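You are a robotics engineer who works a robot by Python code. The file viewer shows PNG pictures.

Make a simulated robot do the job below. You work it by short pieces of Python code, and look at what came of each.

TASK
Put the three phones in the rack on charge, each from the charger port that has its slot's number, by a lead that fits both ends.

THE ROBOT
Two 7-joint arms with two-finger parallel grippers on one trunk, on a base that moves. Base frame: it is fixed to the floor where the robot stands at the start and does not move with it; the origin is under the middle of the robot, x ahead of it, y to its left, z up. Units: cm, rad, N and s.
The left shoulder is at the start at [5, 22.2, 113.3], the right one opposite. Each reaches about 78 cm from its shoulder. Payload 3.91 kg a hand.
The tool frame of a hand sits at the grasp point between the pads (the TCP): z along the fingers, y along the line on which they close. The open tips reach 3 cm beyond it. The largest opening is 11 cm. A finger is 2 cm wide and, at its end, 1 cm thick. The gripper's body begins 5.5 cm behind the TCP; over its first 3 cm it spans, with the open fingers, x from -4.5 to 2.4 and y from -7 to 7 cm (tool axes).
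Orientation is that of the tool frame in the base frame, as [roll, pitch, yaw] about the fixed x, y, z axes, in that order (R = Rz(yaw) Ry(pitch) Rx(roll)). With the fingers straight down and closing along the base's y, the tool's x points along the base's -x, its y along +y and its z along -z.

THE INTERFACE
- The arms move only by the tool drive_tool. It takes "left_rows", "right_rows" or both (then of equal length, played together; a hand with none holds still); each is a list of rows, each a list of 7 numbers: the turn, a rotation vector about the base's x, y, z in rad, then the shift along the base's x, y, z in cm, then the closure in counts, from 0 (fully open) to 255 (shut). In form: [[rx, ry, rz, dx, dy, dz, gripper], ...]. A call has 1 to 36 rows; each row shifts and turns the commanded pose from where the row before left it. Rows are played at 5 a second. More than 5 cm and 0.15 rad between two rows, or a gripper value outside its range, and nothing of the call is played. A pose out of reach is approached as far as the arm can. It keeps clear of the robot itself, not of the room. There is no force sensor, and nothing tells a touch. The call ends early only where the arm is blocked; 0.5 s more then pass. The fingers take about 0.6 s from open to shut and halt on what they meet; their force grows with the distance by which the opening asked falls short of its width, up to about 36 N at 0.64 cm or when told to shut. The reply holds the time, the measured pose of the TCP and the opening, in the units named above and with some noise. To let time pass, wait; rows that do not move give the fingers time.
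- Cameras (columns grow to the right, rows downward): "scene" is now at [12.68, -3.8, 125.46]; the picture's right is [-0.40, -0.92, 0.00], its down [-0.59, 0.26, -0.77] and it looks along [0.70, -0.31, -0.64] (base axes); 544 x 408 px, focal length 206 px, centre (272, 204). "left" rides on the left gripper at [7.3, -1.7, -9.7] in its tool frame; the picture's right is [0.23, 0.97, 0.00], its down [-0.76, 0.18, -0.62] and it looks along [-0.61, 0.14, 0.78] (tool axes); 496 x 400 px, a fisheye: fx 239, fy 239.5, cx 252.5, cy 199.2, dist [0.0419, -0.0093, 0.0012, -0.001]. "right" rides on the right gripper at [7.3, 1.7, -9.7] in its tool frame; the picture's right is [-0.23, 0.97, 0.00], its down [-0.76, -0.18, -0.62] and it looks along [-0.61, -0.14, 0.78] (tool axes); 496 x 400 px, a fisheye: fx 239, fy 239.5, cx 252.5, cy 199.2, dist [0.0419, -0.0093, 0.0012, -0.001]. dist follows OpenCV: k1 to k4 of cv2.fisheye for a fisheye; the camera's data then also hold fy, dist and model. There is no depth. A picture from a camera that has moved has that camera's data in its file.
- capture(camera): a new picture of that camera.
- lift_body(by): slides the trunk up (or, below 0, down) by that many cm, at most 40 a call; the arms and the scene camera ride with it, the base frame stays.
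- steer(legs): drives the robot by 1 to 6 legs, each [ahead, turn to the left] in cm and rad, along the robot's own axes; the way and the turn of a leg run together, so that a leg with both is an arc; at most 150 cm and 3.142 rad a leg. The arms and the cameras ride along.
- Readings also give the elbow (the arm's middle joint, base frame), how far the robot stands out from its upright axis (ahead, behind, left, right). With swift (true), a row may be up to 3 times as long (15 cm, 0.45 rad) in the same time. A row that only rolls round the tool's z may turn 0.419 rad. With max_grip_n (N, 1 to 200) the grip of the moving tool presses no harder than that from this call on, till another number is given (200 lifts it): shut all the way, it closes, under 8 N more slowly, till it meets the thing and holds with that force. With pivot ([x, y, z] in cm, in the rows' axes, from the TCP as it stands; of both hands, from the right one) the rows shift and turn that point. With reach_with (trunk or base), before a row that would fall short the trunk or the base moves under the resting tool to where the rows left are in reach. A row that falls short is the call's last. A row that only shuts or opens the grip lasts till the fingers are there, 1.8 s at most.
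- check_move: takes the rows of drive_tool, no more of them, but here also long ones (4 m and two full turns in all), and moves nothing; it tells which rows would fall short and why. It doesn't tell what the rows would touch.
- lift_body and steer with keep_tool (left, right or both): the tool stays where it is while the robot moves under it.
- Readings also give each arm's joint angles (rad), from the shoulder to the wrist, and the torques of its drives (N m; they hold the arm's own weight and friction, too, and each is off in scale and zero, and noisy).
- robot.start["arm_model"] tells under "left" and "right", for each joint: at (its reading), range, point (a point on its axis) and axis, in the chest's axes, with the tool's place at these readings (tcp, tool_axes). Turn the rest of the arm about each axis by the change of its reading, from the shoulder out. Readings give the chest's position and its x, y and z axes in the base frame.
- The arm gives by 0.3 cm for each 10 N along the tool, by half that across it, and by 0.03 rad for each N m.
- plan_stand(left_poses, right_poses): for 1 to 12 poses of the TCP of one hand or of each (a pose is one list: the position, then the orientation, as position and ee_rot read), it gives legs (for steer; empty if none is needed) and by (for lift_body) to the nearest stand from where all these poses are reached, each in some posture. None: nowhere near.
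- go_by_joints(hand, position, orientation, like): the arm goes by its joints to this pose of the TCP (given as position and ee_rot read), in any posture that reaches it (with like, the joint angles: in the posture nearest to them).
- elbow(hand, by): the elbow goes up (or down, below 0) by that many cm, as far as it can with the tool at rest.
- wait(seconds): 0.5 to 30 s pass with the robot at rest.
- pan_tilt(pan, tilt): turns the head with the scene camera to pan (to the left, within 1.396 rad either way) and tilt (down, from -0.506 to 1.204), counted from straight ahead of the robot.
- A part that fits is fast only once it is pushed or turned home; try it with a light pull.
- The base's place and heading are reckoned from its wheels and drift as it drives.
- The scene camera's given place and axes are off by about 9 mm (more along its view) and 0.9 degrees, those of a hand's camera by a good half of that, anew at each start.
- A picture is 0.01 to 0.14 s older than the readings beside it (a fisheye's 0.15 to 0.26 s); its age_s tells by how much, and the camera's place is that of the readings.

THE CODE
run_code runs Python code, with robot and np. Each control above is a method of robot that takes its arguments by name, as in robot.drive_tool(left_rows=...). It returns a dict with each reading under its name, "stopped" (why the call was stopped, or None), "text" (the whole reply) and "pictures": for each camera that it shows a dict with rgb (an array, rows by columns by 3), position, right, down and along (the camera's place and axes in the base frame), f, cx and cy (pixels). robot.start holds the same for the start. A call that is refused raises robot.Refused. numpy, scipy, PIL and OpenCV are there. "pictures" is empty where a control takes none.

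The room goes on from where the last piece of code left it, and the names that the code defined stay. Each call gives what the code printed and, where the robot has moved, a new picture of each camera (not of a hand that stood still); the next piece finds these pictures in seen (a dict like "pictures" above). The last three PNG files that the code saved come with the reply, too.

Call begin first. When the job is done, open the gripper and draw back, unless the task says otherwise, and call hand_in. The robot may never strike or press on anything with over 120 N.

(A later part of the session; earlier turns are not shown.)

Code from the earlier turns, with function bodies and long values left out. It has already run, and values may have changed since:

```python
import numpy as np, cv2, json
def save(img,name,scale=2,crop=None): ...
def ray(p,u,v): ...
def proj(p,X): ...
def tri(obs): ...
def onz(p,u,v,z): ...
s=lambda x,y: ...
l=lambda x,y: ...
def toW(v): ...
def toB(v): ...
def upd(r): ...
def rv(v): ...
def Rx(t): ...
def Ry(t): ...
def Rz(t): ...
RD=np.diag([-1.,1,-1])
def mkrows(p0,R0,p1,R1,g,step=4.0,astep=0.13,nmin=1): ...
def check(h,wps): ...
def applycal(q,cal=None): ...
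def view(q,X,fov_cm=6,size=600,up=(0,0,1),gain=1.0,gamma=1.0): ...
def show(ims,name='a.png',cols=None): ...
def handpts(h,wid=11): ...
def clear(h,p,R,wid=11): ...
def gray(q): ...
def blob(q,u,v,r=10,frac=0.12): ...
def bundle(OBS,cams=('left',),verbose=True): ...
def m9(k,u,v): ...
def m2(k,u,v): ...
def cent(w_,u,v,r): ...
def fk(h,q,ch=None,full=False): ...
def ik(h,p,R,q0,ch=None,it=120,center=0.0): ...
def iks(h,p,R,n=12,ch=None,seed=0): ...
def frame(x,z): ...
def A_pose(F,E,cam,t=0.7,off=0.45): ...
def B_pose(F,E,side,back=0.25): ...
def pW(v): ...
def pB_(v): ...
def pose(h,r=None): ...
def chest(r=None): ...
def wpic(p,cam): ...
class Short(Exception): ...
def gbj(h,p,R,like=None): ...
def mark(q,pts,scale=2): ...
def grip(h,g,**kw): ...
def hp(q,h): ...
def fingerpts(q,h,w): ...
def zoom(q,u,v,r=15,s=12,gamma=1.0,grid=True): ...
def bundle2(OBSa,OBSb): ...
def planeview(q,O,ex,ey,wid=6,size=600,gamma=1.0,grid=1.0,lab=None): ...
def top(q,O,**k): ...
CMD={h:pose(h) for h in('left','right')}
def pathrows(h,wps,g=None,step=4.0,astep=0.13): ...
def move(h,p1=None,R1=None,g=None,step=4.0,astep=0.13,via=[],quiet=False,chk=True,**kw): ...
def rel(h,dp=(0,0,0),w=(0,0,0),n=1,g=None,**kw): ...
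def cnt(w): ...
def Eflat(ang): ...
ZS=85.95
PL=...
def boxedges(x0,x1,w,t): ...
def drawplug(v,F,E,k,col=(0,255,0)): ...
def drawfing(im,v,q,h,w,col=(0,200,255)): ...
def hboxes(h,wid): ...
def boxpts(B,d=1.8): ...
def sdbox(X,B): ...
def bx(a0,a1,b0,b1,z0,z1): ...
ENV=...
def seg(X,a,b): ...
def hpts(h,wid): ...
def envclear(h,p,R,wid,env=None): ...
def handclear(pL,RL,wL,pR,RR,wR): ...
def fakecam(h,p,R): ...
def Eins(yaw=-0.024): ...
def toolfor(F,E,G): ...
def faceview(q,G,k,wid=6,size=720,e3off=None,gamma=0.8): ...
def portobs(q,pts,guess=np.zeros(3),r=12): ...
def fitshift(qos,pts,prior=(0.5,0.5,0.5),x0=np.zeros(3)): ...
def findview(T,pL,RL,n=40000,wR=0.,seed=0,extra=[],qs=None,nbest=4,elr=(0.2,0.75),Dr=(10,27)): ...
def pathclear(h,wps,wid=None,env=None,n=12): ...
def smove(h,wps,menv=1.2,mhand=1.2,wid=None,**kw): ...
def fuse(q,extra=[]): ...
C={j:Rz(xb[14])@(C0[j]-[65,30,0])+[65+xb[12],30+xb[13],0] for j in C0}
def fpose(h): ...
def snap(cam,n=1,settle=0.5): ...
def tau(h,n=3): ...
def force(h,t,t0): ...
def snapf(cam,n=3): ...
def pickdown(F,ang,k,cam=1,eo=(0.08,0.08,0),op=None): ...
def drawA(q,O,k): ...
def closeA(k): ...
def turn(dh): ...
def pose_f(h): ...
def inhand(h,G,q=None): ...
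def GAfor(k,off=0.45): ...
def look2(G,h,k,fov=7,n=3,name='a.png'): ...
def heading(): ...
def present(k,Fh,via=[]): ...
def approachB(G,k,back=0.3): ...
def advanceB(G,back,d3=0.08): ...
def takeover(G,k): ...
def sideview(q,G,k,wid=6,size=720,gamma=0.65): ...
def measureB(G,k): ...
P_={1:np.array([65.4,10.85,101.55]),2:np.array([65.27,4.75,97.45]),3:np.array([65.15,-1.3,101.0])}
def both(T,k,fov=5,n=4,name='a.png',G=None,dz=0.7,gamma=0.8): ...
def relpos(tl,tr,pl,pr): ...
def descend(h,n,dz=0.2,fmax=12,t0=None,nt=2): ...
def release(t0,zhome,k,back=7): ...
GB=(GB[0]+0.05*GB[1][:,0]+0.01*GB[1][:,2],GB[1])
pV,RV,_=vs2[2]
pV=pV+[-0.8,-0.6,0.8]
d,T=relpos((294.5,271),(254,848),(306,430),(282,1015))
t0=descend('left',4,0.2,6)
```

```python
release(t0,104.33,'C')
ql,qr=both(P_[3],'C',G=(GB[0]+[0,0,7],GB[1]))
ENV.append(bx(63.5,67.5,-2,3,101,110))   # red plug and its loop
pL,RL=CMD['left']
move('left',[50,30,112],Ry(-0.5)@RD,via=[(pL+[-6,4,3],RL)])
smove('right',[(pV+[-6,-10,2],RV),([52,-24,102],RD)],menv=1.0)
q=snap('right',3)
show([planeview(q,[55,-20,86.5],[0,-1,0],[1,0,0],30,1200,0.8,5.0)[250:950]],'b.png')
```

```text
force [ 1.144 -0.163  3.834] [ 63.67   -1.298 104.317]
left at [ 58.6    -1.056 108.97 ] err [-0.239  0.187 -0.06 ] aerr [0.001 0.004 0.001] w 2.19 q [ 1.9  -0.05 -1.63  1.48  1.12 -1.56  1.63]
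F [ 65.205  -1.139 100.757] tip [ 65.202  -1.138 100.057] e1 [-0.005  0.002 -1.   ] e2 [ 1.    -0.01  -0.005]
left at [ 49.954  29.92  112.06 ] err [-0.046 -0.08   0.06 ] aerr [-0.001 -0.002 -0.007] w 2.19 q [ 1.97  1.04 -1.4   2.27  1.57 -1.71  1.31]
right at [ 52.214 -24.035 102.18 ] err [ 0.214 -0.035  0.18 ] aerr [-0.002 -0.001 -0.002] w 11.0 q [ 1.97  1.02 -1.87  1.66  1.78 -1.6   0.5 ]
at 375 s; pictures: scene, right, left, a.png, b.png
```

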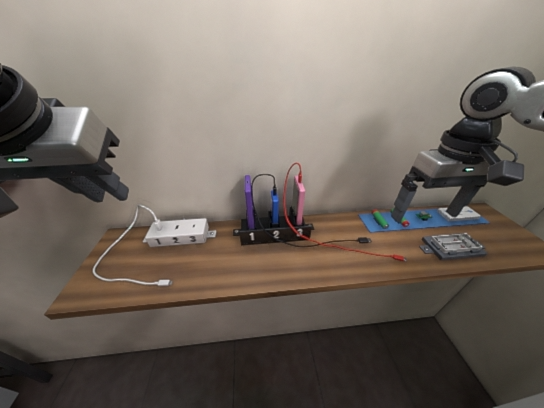

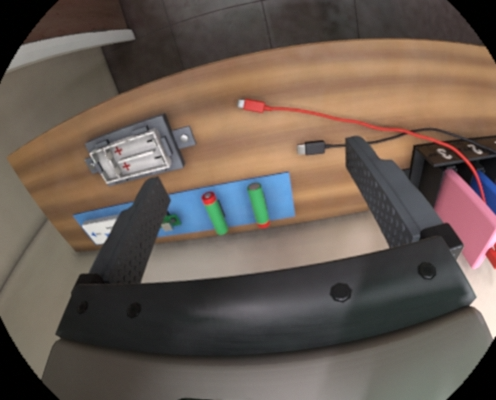

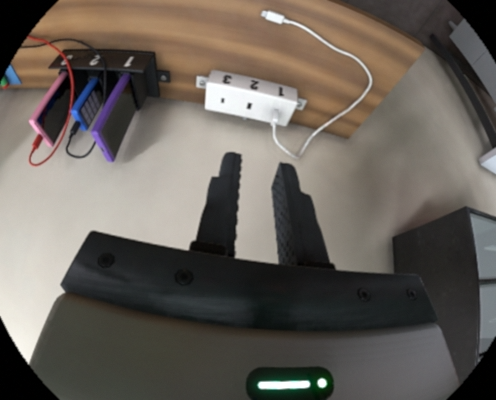

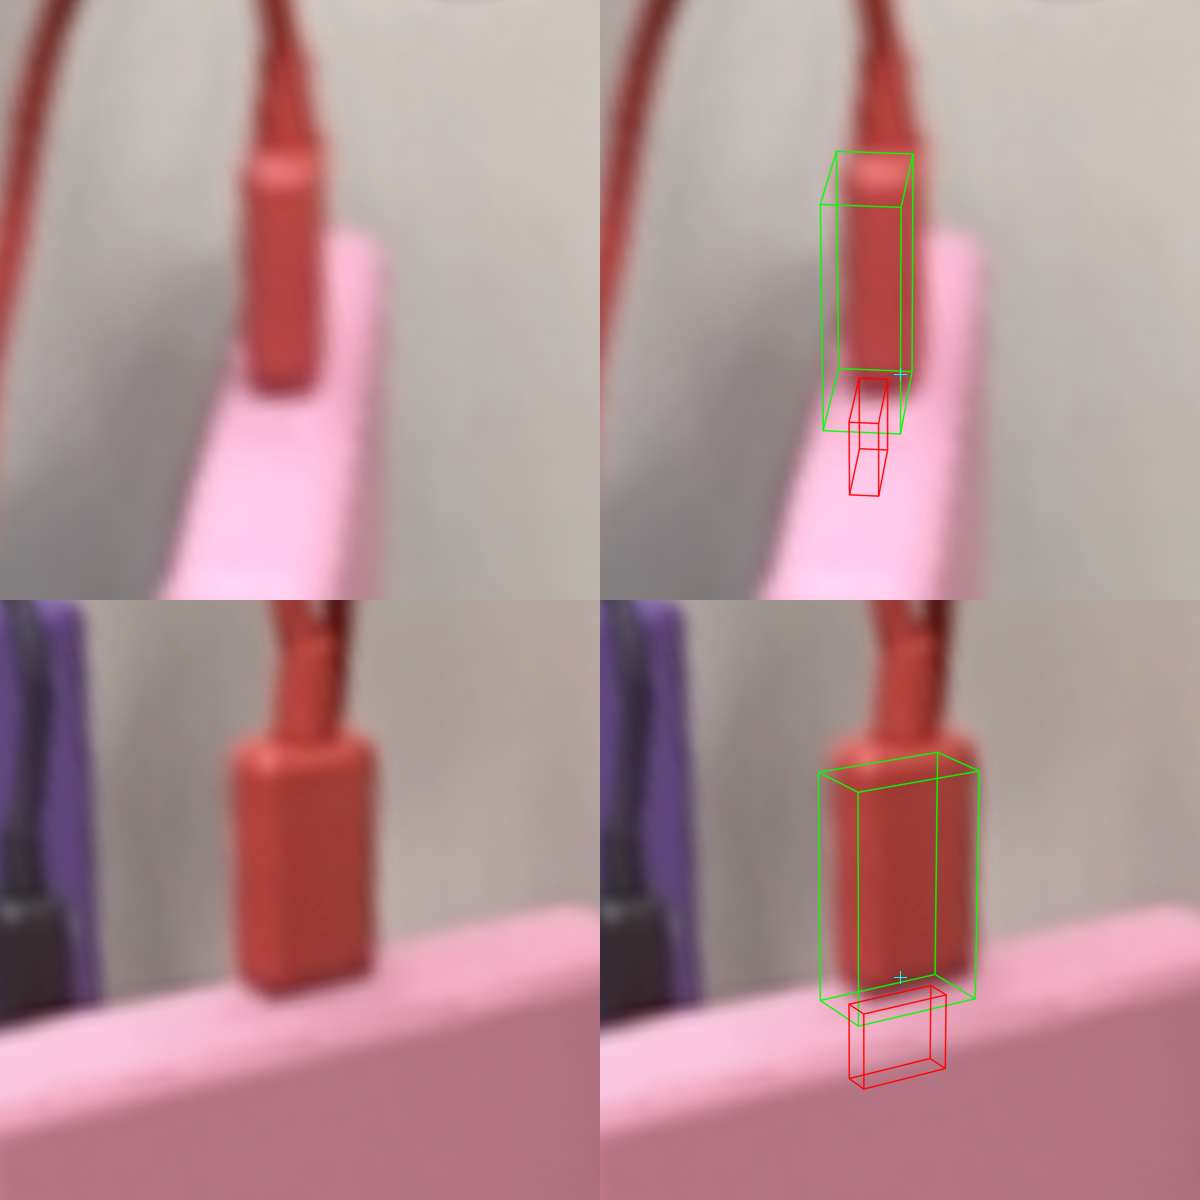

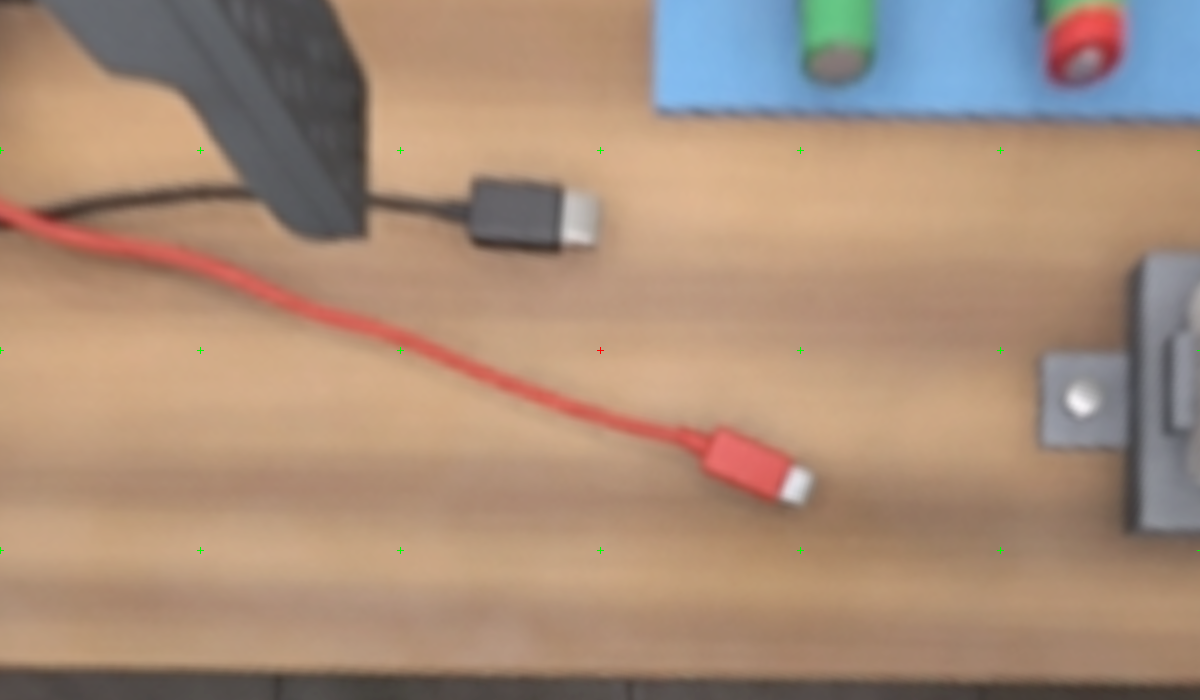

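```python
def hover(F,ang,k,via=[],h=3.0):
    pA,RA=A_pose(np.array([F[0],F[1],ZS+PL[k]['t']/2]),Eflat(ang),1,PL[k]['t'])
    smove('right',list(via)+[(pA+[0,0,h+4],RA),(pA+[0,0,h],RA)],g=cnt(PL[k]['w']+1.5),wid=3,menv=1.0,step=3)
    q=snap('right',4); E=Eflat(ang); O=np.array([F[0],F[1],ZS+PL[k]['t']])
    show([planeview(q,O,E[:,0],E[:,1],6,720,0.7)]); return q
def pickdown(F,ang,k,cam=1,eo=(0.06,0.0,0),op=None):
    E=Eflat(ang); pA,RA=A_pose(np.array([F[0],F[1],ZS+PL[k]['t']/2]),E,cam,PL[k]['t'])
    eo=pose_f('right')[0]-CMD['right'][0]; eo[2]=0; pA=pA-0.7*eo
    move('right',pA+[0,0,1.2],RA,g=cnt(op or PL[k]['w']+1.4),step=1.0,quiet=True)
    move('right',pA+[0,0,0.3],RA,step=0.4,quiet=True)
    t0=tau('right',2)
    for i in range(7):
        rel('right',(0,0,-0.1)); f=force('right',tau('right',2),t0)
        print(round(CMD['right'][0][2],2),fpose('right')[0],np.round(f,1))
        if f[2]>1.5: break
    q=snap('right',3); p,R=hp(q,'right'); O=p+R@[-0.45,0,0]; O[2]=ZS+PL[k]['t']
    im=planeview(q,O,E[:,0],E[:,1],6,720,0.7)
    show([im]); return q
Fp,ang=np.array([51.7,-24.65]),-1.98
q=hover(Fp,ang,'C')
```

```text
right at [ 51.484 -25.023  92.21 ] err [-0.037  0.039  0.18 ] aerr [-0.     0.005 -0.002] w 2.64 q [ 1.75  1.07 -1.9   1.69  1.64 -1.4  -0.66]
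at 379 s; pictures: scene, right, a.png
```

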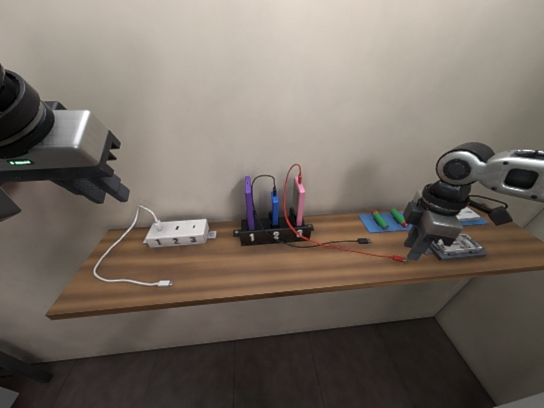

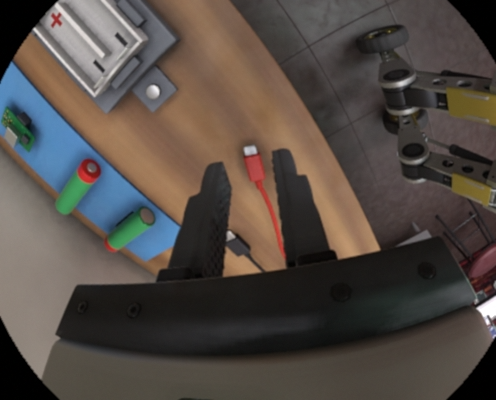

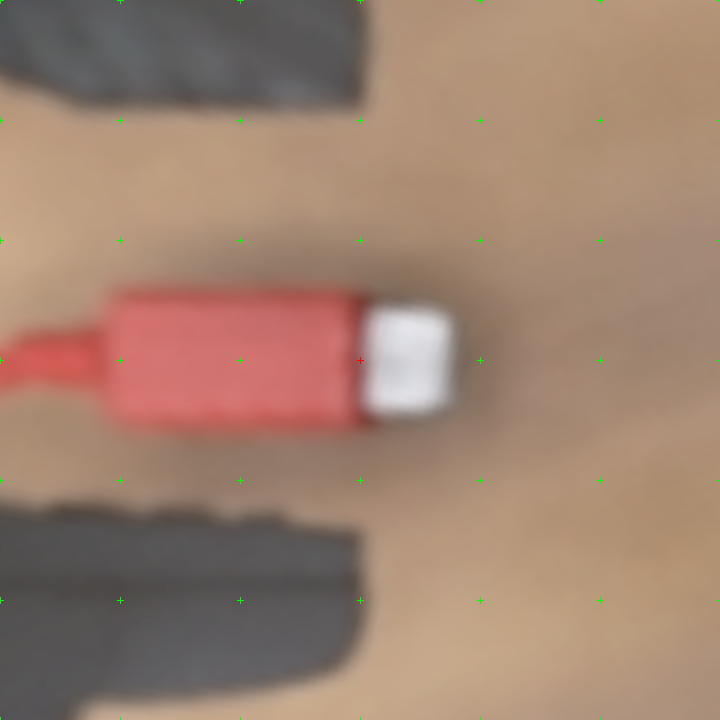

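```python
Fp=Fp-0.07*Eflat(ang)[:2,0]
q=pickdown(Fp,ang,'C'); os_=open('a.png','rb').read(); open('c.png','wb').write(os_)
closeA('C')
move('right',CMD['right'][0]+[0,1,6],step=1.5)
GA=GAfor('C',0.45)
present('C',[51,12,103],via=[(np.array([49,-8,101]),Rz(1.0)@RD)])
s1=snap('scene',1)
show([cv2.resize(s1['rgb'][100:320,100:420],None,fx=3,fy=3,interpolation=cv2.INTER_CUBIC)],'b.png')
```

```text
89.23 [ 51.586 -24.917  89.37 ] [-0.3 -0.6  0.5]
89.13 [ 51.583 -24.888  89.264] [ 0.1 -0.2  0.3]
89.03 [ 51.641 -24.808  89.164] [-0.3 -0.5  0.6]
88.93 [ 51.651 -24.896  88.998] [-0.3 -0.5  0.4]
88.83 [ 51.651 -24.896  89.003] [ 0.  -0.1 -0.1]
88.73 [ 51.672 -24.901  88.982] [-0.2 -0.3  1.6]
width 1.12 [ 51.626 -24.913  88.948]
right at [ 51.736 -23.939  95.18 ] err [0.189 0.103 0.28 ] aerr [ 0.001  0.002 -0.004] w 1.12 q [ 1.79  1.06 -1.83  1.71  1.67 -1.49 -0.63]
right at [ 49.474  10.431 105.11 ] err [-0.155  0.047  0.293] aerr [-0.002  0.004  0.002] w 1.12 q [ 1.86  0.58 -1.64  2.13  1.38 -0.95  0.72]
at 396 s; pictures: scene, right, a.png, c.png, b.png
```

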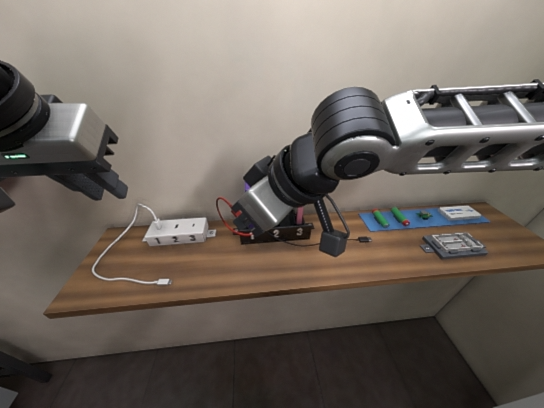

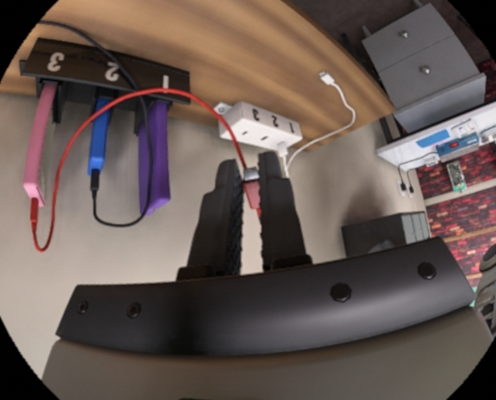

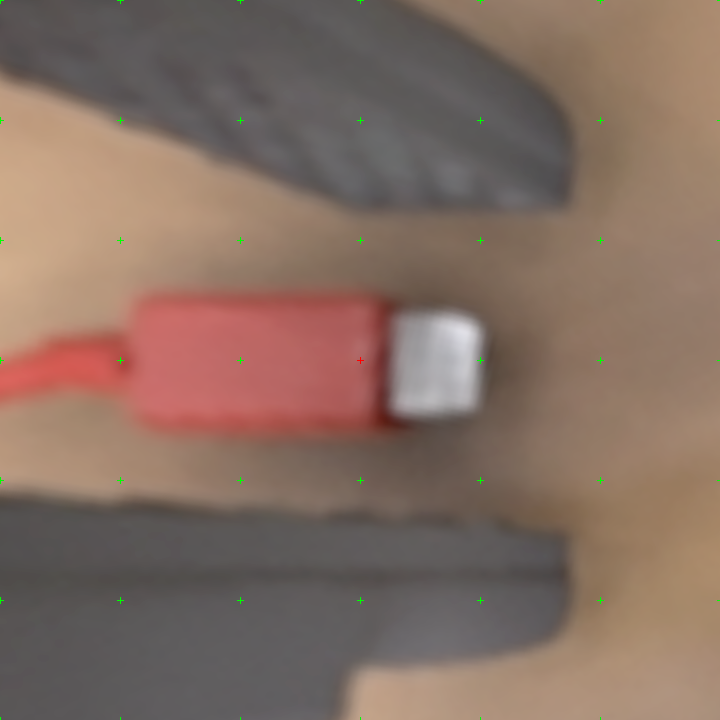

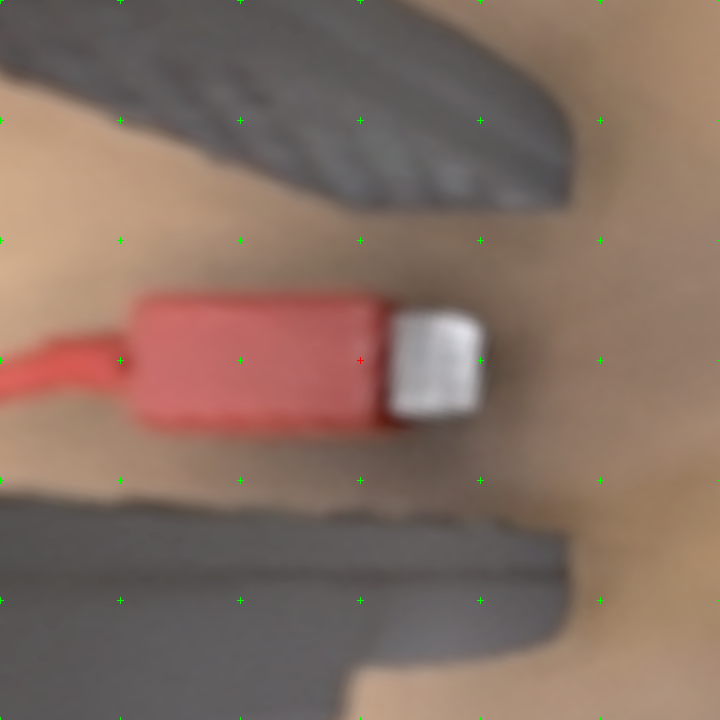

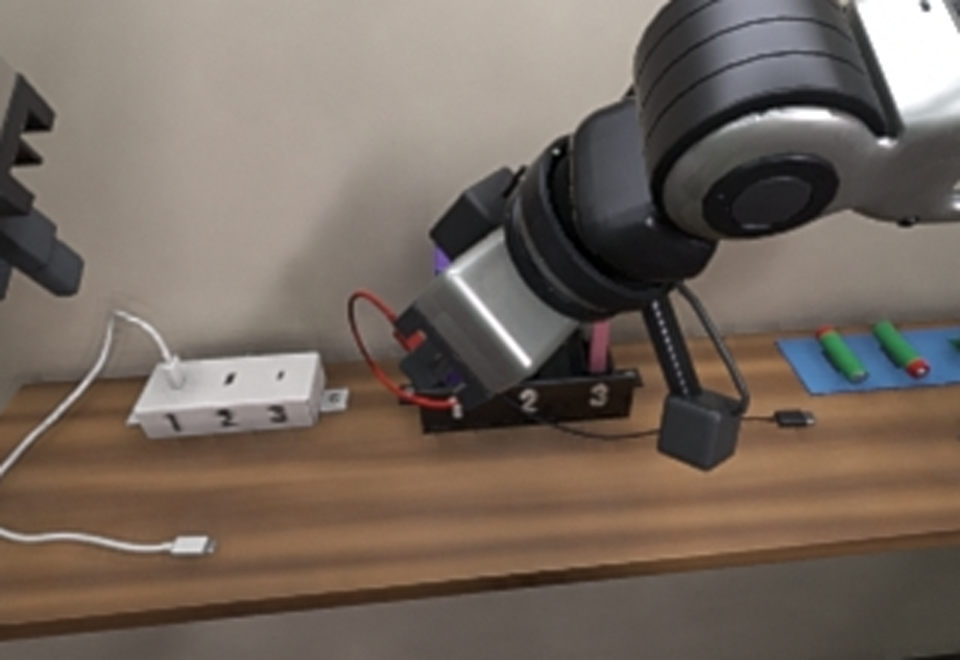

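```python
GA=GAfor('C',0.3)
approachB(GA,'C',0.35)
ql,qr=look2(GA,'right','C')
```

```text
left at [ 50.388  18.015 106.95 ] err [-0.174 -0.241 -0.069] aerr [ 0.002  0.003 -0.001] w 2.58 q [ 1.47  1.19 -1.39  2.22  1.96 -0.61  0.63]
at 399 s; pictures: scene, left, a.png
```

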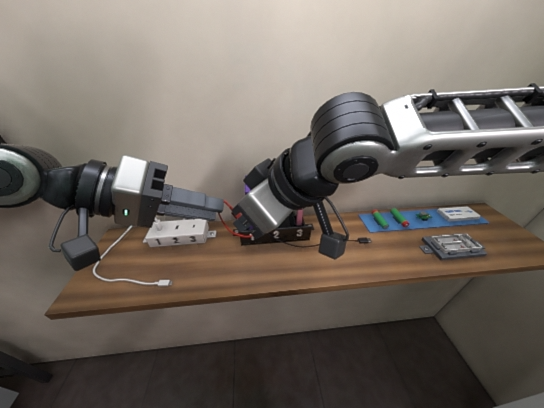

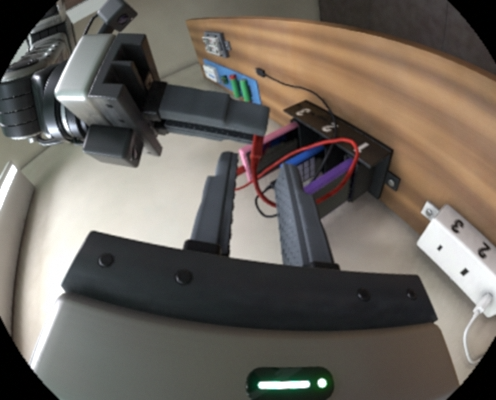

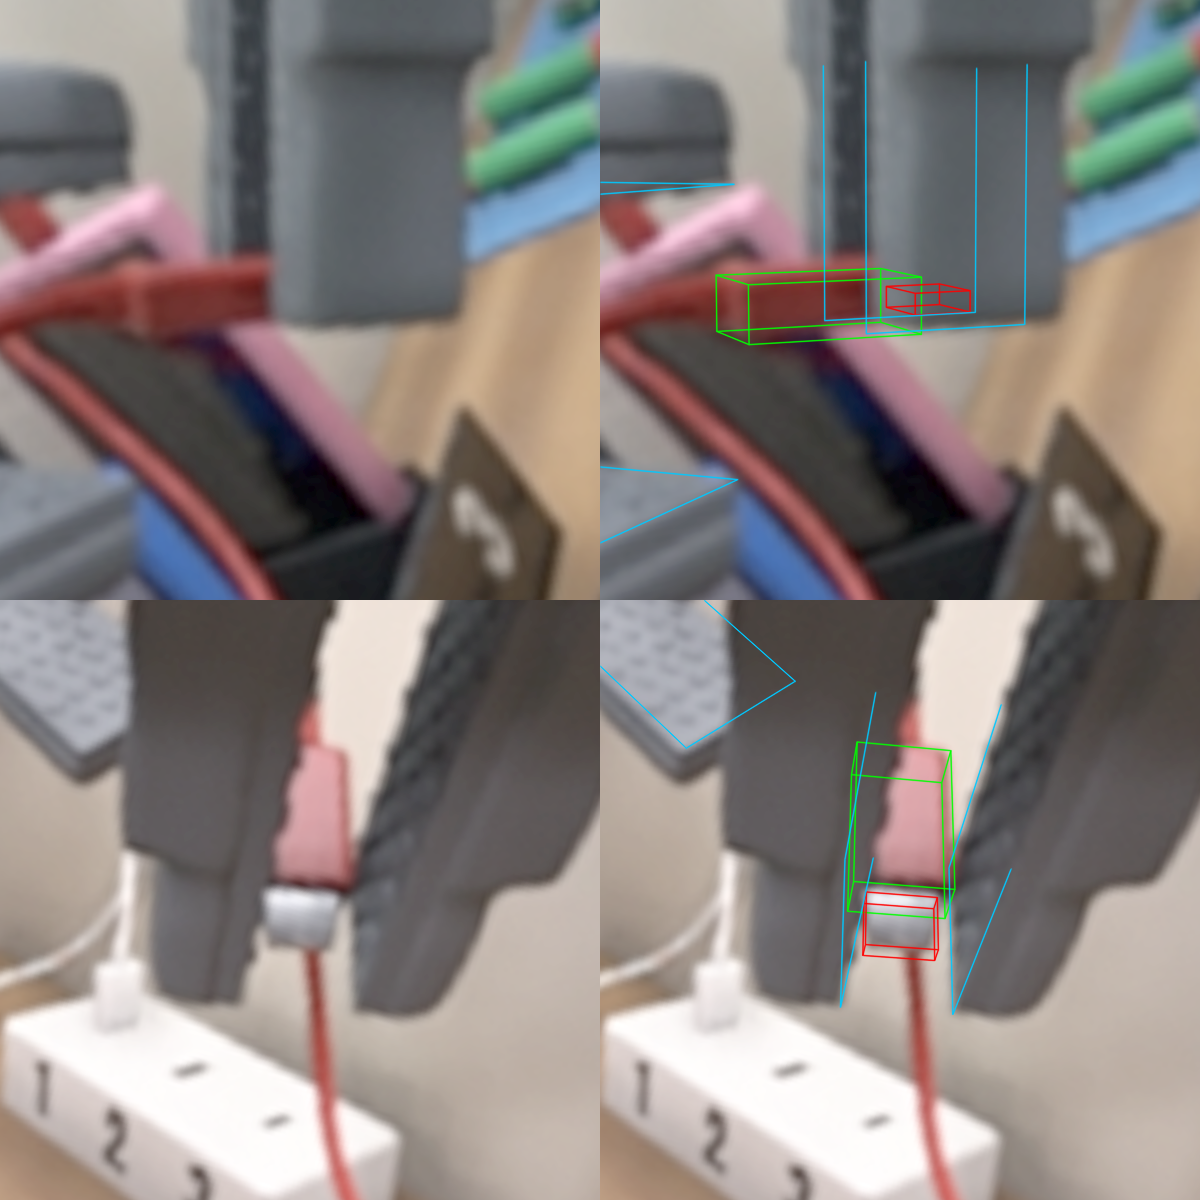

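```python
advanceB(GA,0.38,0.13)
look2(GA,'right','C',name='b.png')
GB=takeover(GA,'C'); ql,qr=measureB(GB,'C')
```

```text
corner in plug frame [-0.449 -0.108  0.078]
widths 0.57 1.12
[1.22  0.    3.431] 0.57
at 406 s; pictures: scene, right, left, b.png, a.png
```

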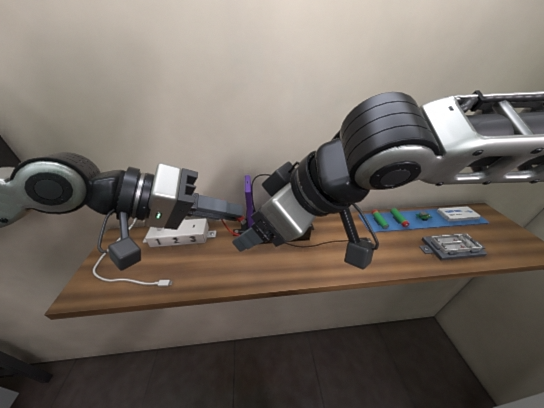

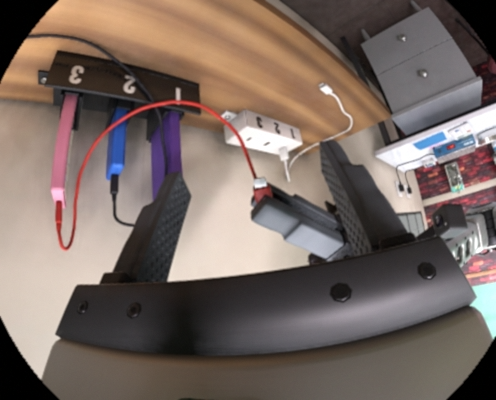

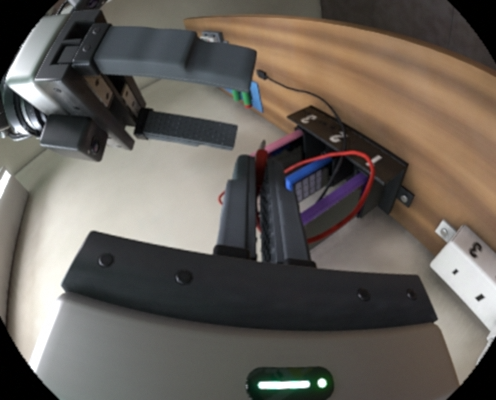

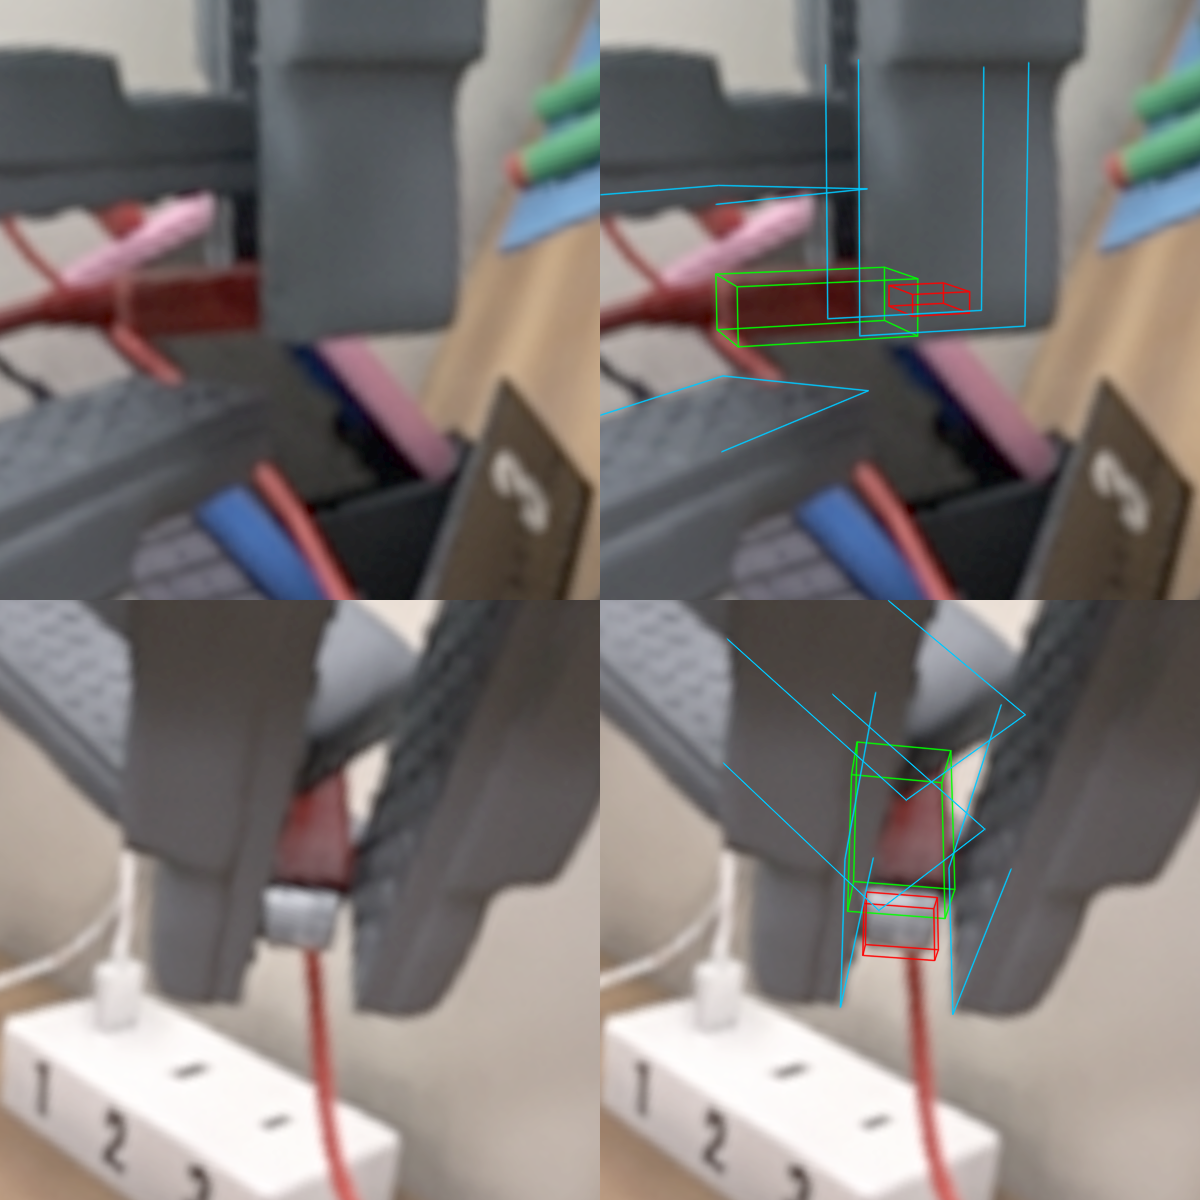

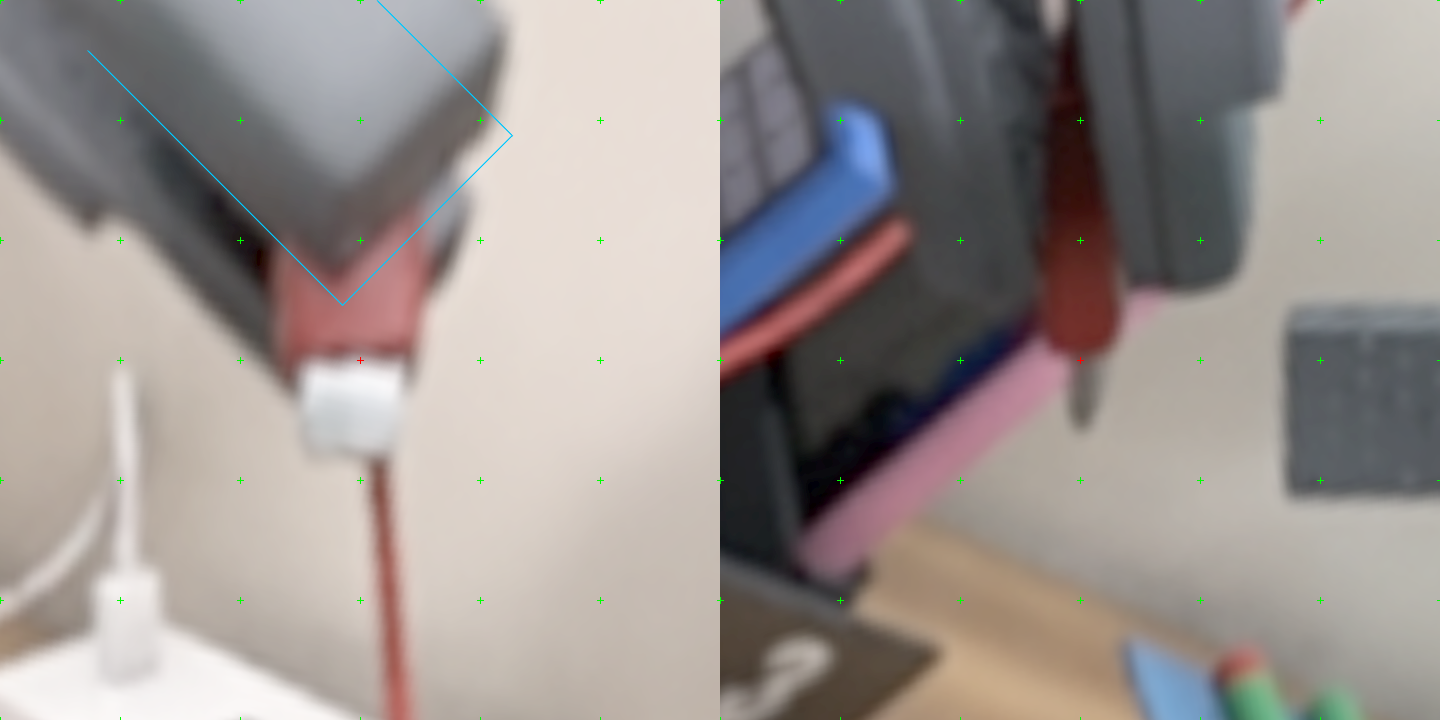

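```python
GB=(GB[0]-0.11*GB[1][:,0]+0.01*GB[1][:,2],GB[1])
pA,RA=CMD['right']
move('right',pA-3*RA[:,2]+3*RA[:,0],step=2.0,quiet=True)
smove('right',[([50,-8,108],Rz(0.8)@Ry(-0.4)@RD)])
Ec=Eins(-0.014)
smove('left',[toolfor([54,19,102],Ec,GB)],step=1.5,wid=0.6)
s1=snap('scene',1); l1=snap('left',1,0)
smove('left',[toolfor([56,26,100],Ec,GB)],step=1.5,wid=0.6)
s2_=snap('scene',1); l2=snap('left',1,0)
show([cv2.resize(s_['rgb'][120:320,100:348],None,fx=2,fy=2,interpolation=cv2.INTER_CUBIC) for s_ in(s1,s2_)]+[l1,l2],'b.png',2)
```

```text
right at [ 50.183  -8.087 108.   ] err [ 0.183 -0.087  0.   ] aerr [0.002 0.002 0.002] w 8.03 q [ 1.95  0.98 -1.61  2.01  1.83 -1.33  0.15]
left at [ 52.384  18.972 105.16 ] err [-0.053 -0.06  -0.018] aerr [ 0.006 -0.003  0.003] w 0.57 q [ 1.89  0.64 -1.68  2.33  1.04 -1.62  1.78]
left at [ 54.395  26.131 103.23 ] err [-0.042  0.099  0.052] aerr [ 0.003  0.001 -0.001] w 0.57 q [ 1.83  0.94 -1.73  2.39  0.93 -1.48  1.58]
at 413 s; pictures: scene, right, left, b.png
```

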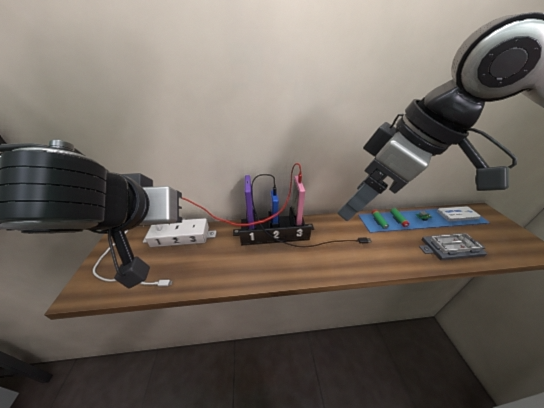

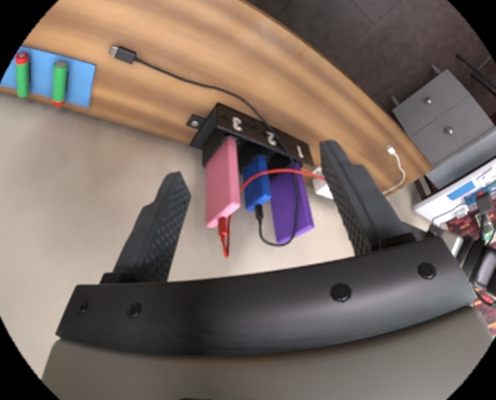

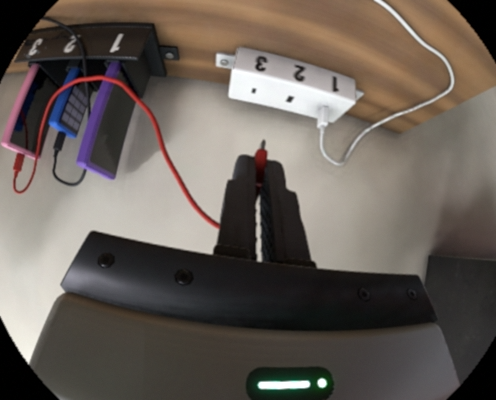

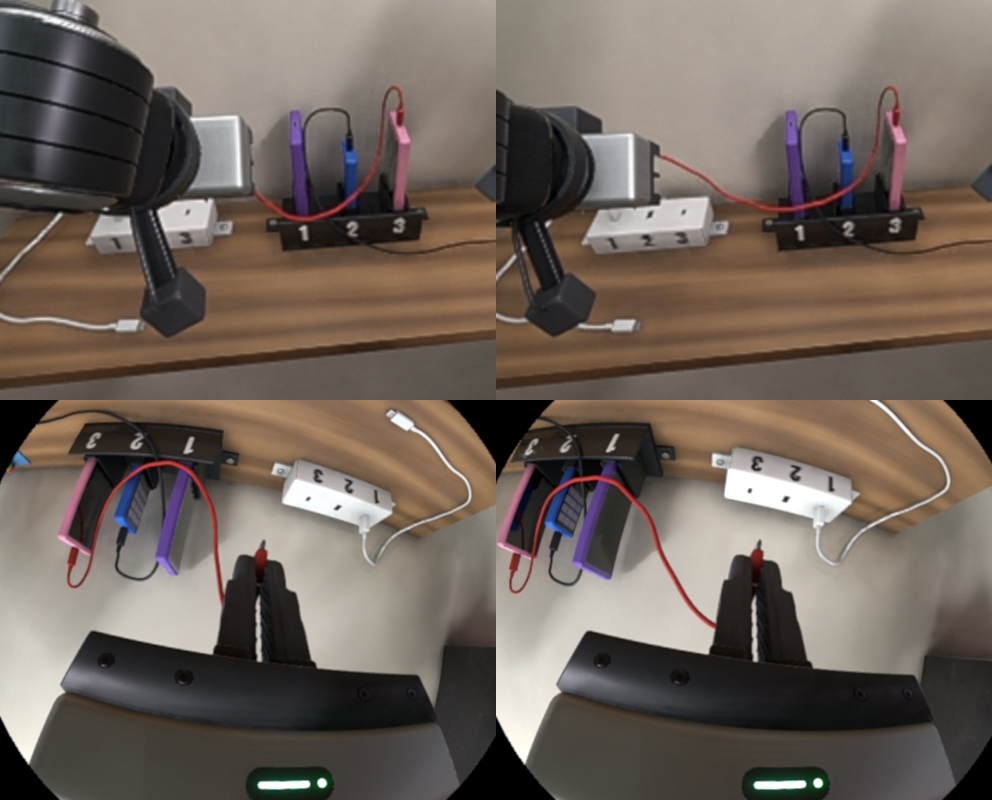

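```python
C23={k:C[k] for k in(2,3)}
print(fitshift([(l2,portobs(l2,C23,r=9))],C23,prior=(0.3,0.3,0.05)))
smove('left',[toolfor(C[3]+[0,0,5],Ec,GB)],step=1.5,wid=0.6)
l3=snap('left',3)
sh,rs=fitshift([(l2,portobs(l2,C23,r=9)),(l3,portobs(l3,C23))],C23,prior=(0.3,0.3,0.05)); print(sh,rs)
show([mark(l3,[c+sh for c in C.values()],2)])
pL,RL=toolfor(C[3]+sh+[0,0,1.0],Ec,GB)
ENV.append(bx(58,64,-1,14,91,97))  # sagging red lead
vs2=findview(C[3],pL,RL,wR=11.,nbest=4,Dr=(10,30)); print(); vs=findview(C[3],pL,RL,wR=0.,nbest=4,Dr=(10,30))
```

```text
(array([-0.049, -0.155, -0.005]), array([ 0.034,  0.037, -0.022, -0.011]))
left at [64.008 25.43  97.81 ] err [-0.058 -0.177  0.039] aerr [ 0.004  0.    -0.002] w 0.57 q [ 1.71  0.83 -1.82  2.02  0.79 -1.24  1.48]
[ 0.023 -0.149 -0.034] [-0.07   0.144 -0.026  0.123  0.186  0.034 -0.117 -0.114]
score 34.4 az 0.96 el 0.25 D 26.9 uv 170 39 [ 53.011  14.418 100.566] z [ 0.283  0.917 -0.281] x [ 0.237 -0.351 -0.906] [ 1.01  0.59 -1.17  1.94  1.49 -0.52 -0.67]
score 34.9 az 1.18 el 0.72 D 29.5 uv 234 129 [ 59.581  15.175 104.224] z [ 0.211  0.395 -0.894] x [ 0.157 -0.916 -0.368] [ 1.63  0.2  -1.4   1.42  1.58 -1.3  -0.56]
score 35.0 az 0.96 el 0.36 D 28.2 uv 291 56 [ 53.962  14.602 101.766] z [ 0.68   0.667 -0.304] x [ 0.476 -0.717 -0.509] [ 1.14  0.54 -1.36  2.15  0.31 -0.82 -0.03]
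score 35.1 az 1.18 el 0.71 D 29.7 uv 244 139 [ 59.605  14.57  103.735] z [ 0.292  0.358 -0.887] x [ 0.213 -0.928 -0.304] [ 1.64  0.22 -1.43  1.5   1.48 -1.27 -0.54]

score 31.2 az 1.07 el 0.55 D 26.2 uv 114 64 [50.966 13.613 95.786] z [ 0.234  0.411 -0.881] x [ 0.926 -0.372  0.072] [ 1.45  0.38 -1.48  1.9   1.3  -1.19 -1.35]
score 31.6 az 1.16 el 0.58 D 27.4 uv 153 51 [52.184 14.019 99.753] z [ 0.136  0.579 -0.804] x [ 0.88  -0.443 -0.171] [ 1.39  0.42 -1.32  1.82  1.51 -1.14 -1.36]
score 31.8 az 1.20 el 0.60 D 27.9 uv 448 181 [ 60.453  14.81  107.765] z [0.819 0.552 0.156] x [ 0.544 -0.834  0.094] [ 1.1   0.43 -1.37  1.94 -0.48 -0.74 -0.13]
score 32.0 az 1.18 el 0.63 D 27.6 uv 111 113 [53.188 12.372 98.185] z [ 0.154  0.278 -0.948] x [ 0.864 -0.504 -0.008] [ 1.59  0.31 -1.52  1.72  1.52 -1.31 -1.3 ]
at 416 s; pictures: scene, left, a.png
```

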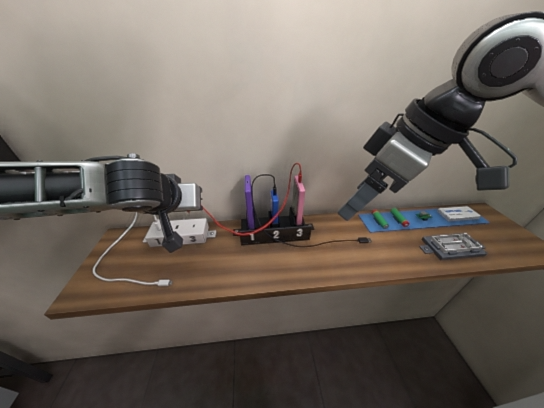

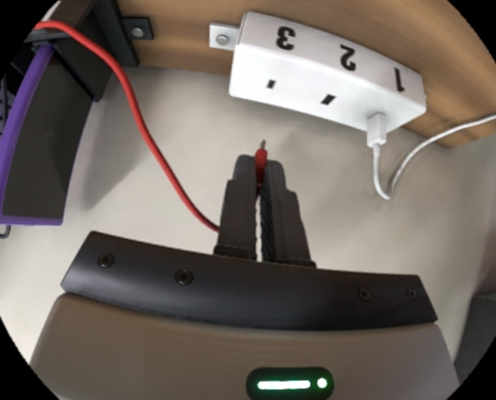

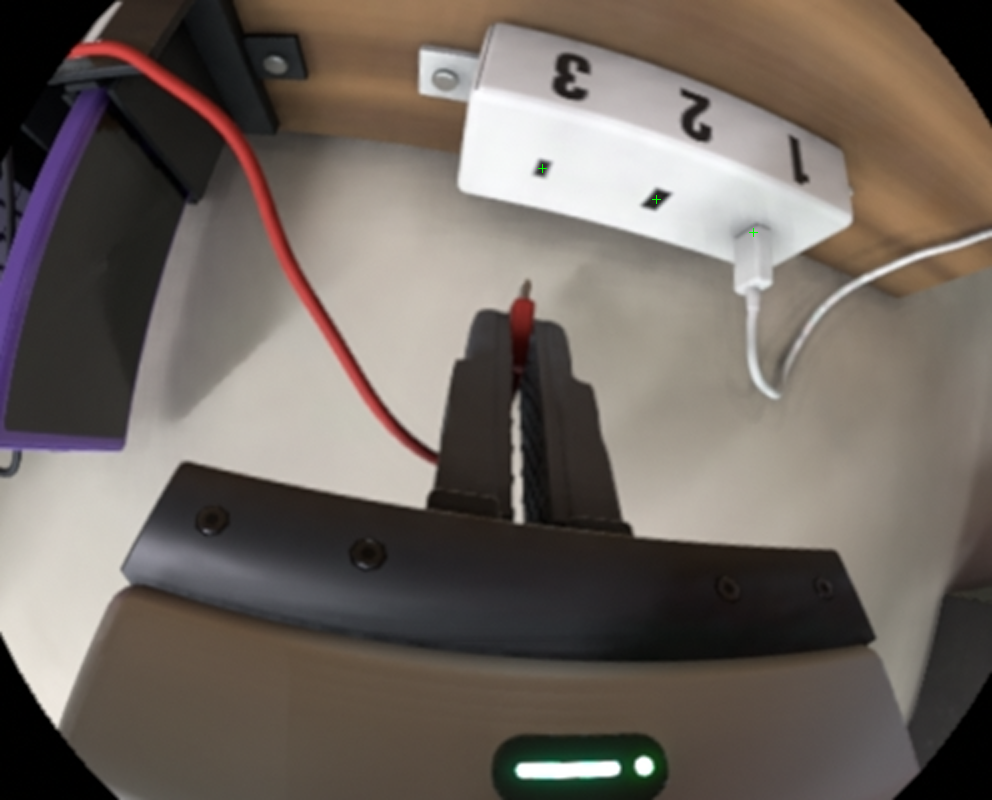

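```python
C={k:C[k]+sh for k in C}; C23={k:C[k] for k in(2,3)}
pV,RV,_=vs[0]; pV=pV+[-0.4,-0.3,0.3]
wps=[(np.array([48,2,105.]),Rz(1.5)@RD),(pV+[-2,-1,5],RV),(pV,RV)]
grip('right',255)
print(pathclear('right',wps,0))
smove('right',wps,wid=0,step=2.5)
pL,RL=toolfor(C[3]+[0.05,0.12,1.5],Ec,GB)
smove('left',[(pL,RL)],step=1.0)
ql,qr=both(C[3],'C',fov=4,dz=0.7,n=6)
print(fitshift([(ql,portobs(ql,C23,r=8))],C23,prior=(0.3,0.3,0.05)))
```

```text
(np.float64(4.37), np.float64(2.85))
right at [50.618 13.38  96.1  ] err [0.052 0.068 0.014] aerr [ 0.003 -0.003 -0.003] w 0.02 q [ 1.62  0.39 -1.66  1.92  1.39 -1.03 -1.29]
left at [64.022 25.619 94.26 ] err [-0.117  0.041  0.023] aerr [0.004 0.    0.001] w 0.57 q [ 1.62  0.81 -1.84  2.    0.69 -1.21  1.53]
F [65.552 25.568 91.137] tip [65.551 25.57  90.437] e1 [-0.001  0.003 -1.   ] e2 [ 1.    -0.015 -0.001]
(array([0.072, 0.131, 0.027]), array([-0.075, -0.03 ,  0.07 , -0.032]))
at 423 s; pictures: scene, right, left, a.png
```

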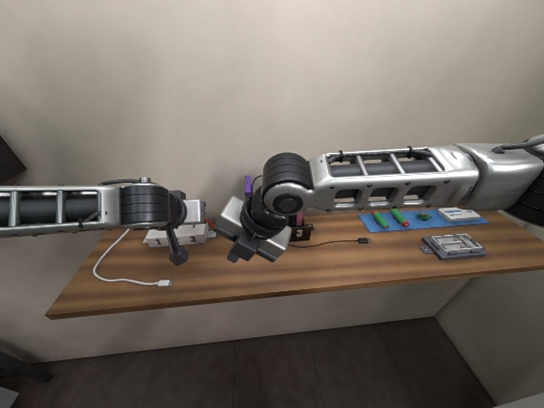

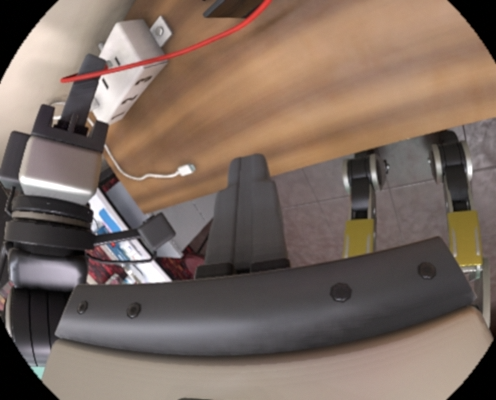

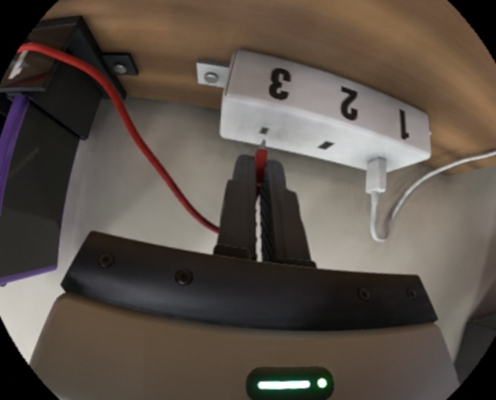

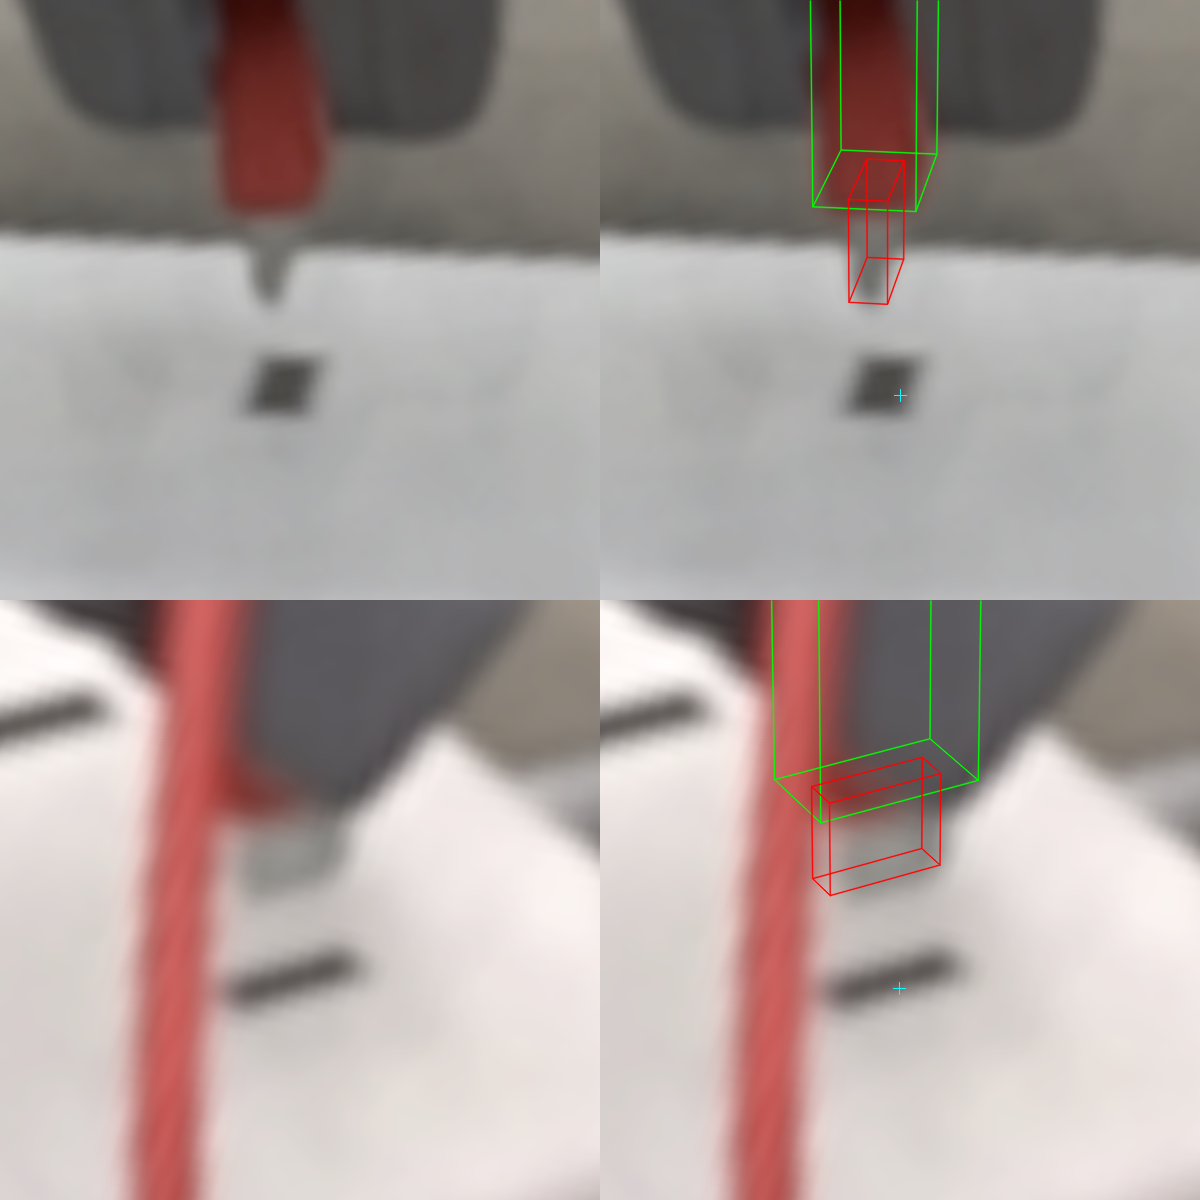

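```python
d,T=relpos((277,283),(290,886),(284,386),(293,980))
rel('left',d+[0,0,0.25],n=3)
ql,qr=both(T,'C',fov=4,dz=0.5,n=6)
```

```text
tip (array([65.657, 25.566, 90.336]), [0.04, 0.04]) port (array([65.658, 25.527, 89.602]), [0.02, 0.02]) port-tip [ 0.    -0.04  -0.735]
F [65.551 25.558 90.729] tip [65.551 25.56  90.029] e1 [-0.001  0.003 -1.   ] e2 [ 1.    -0.015 -0.001]
at 424 s; pictures: scene, left, a.png
```

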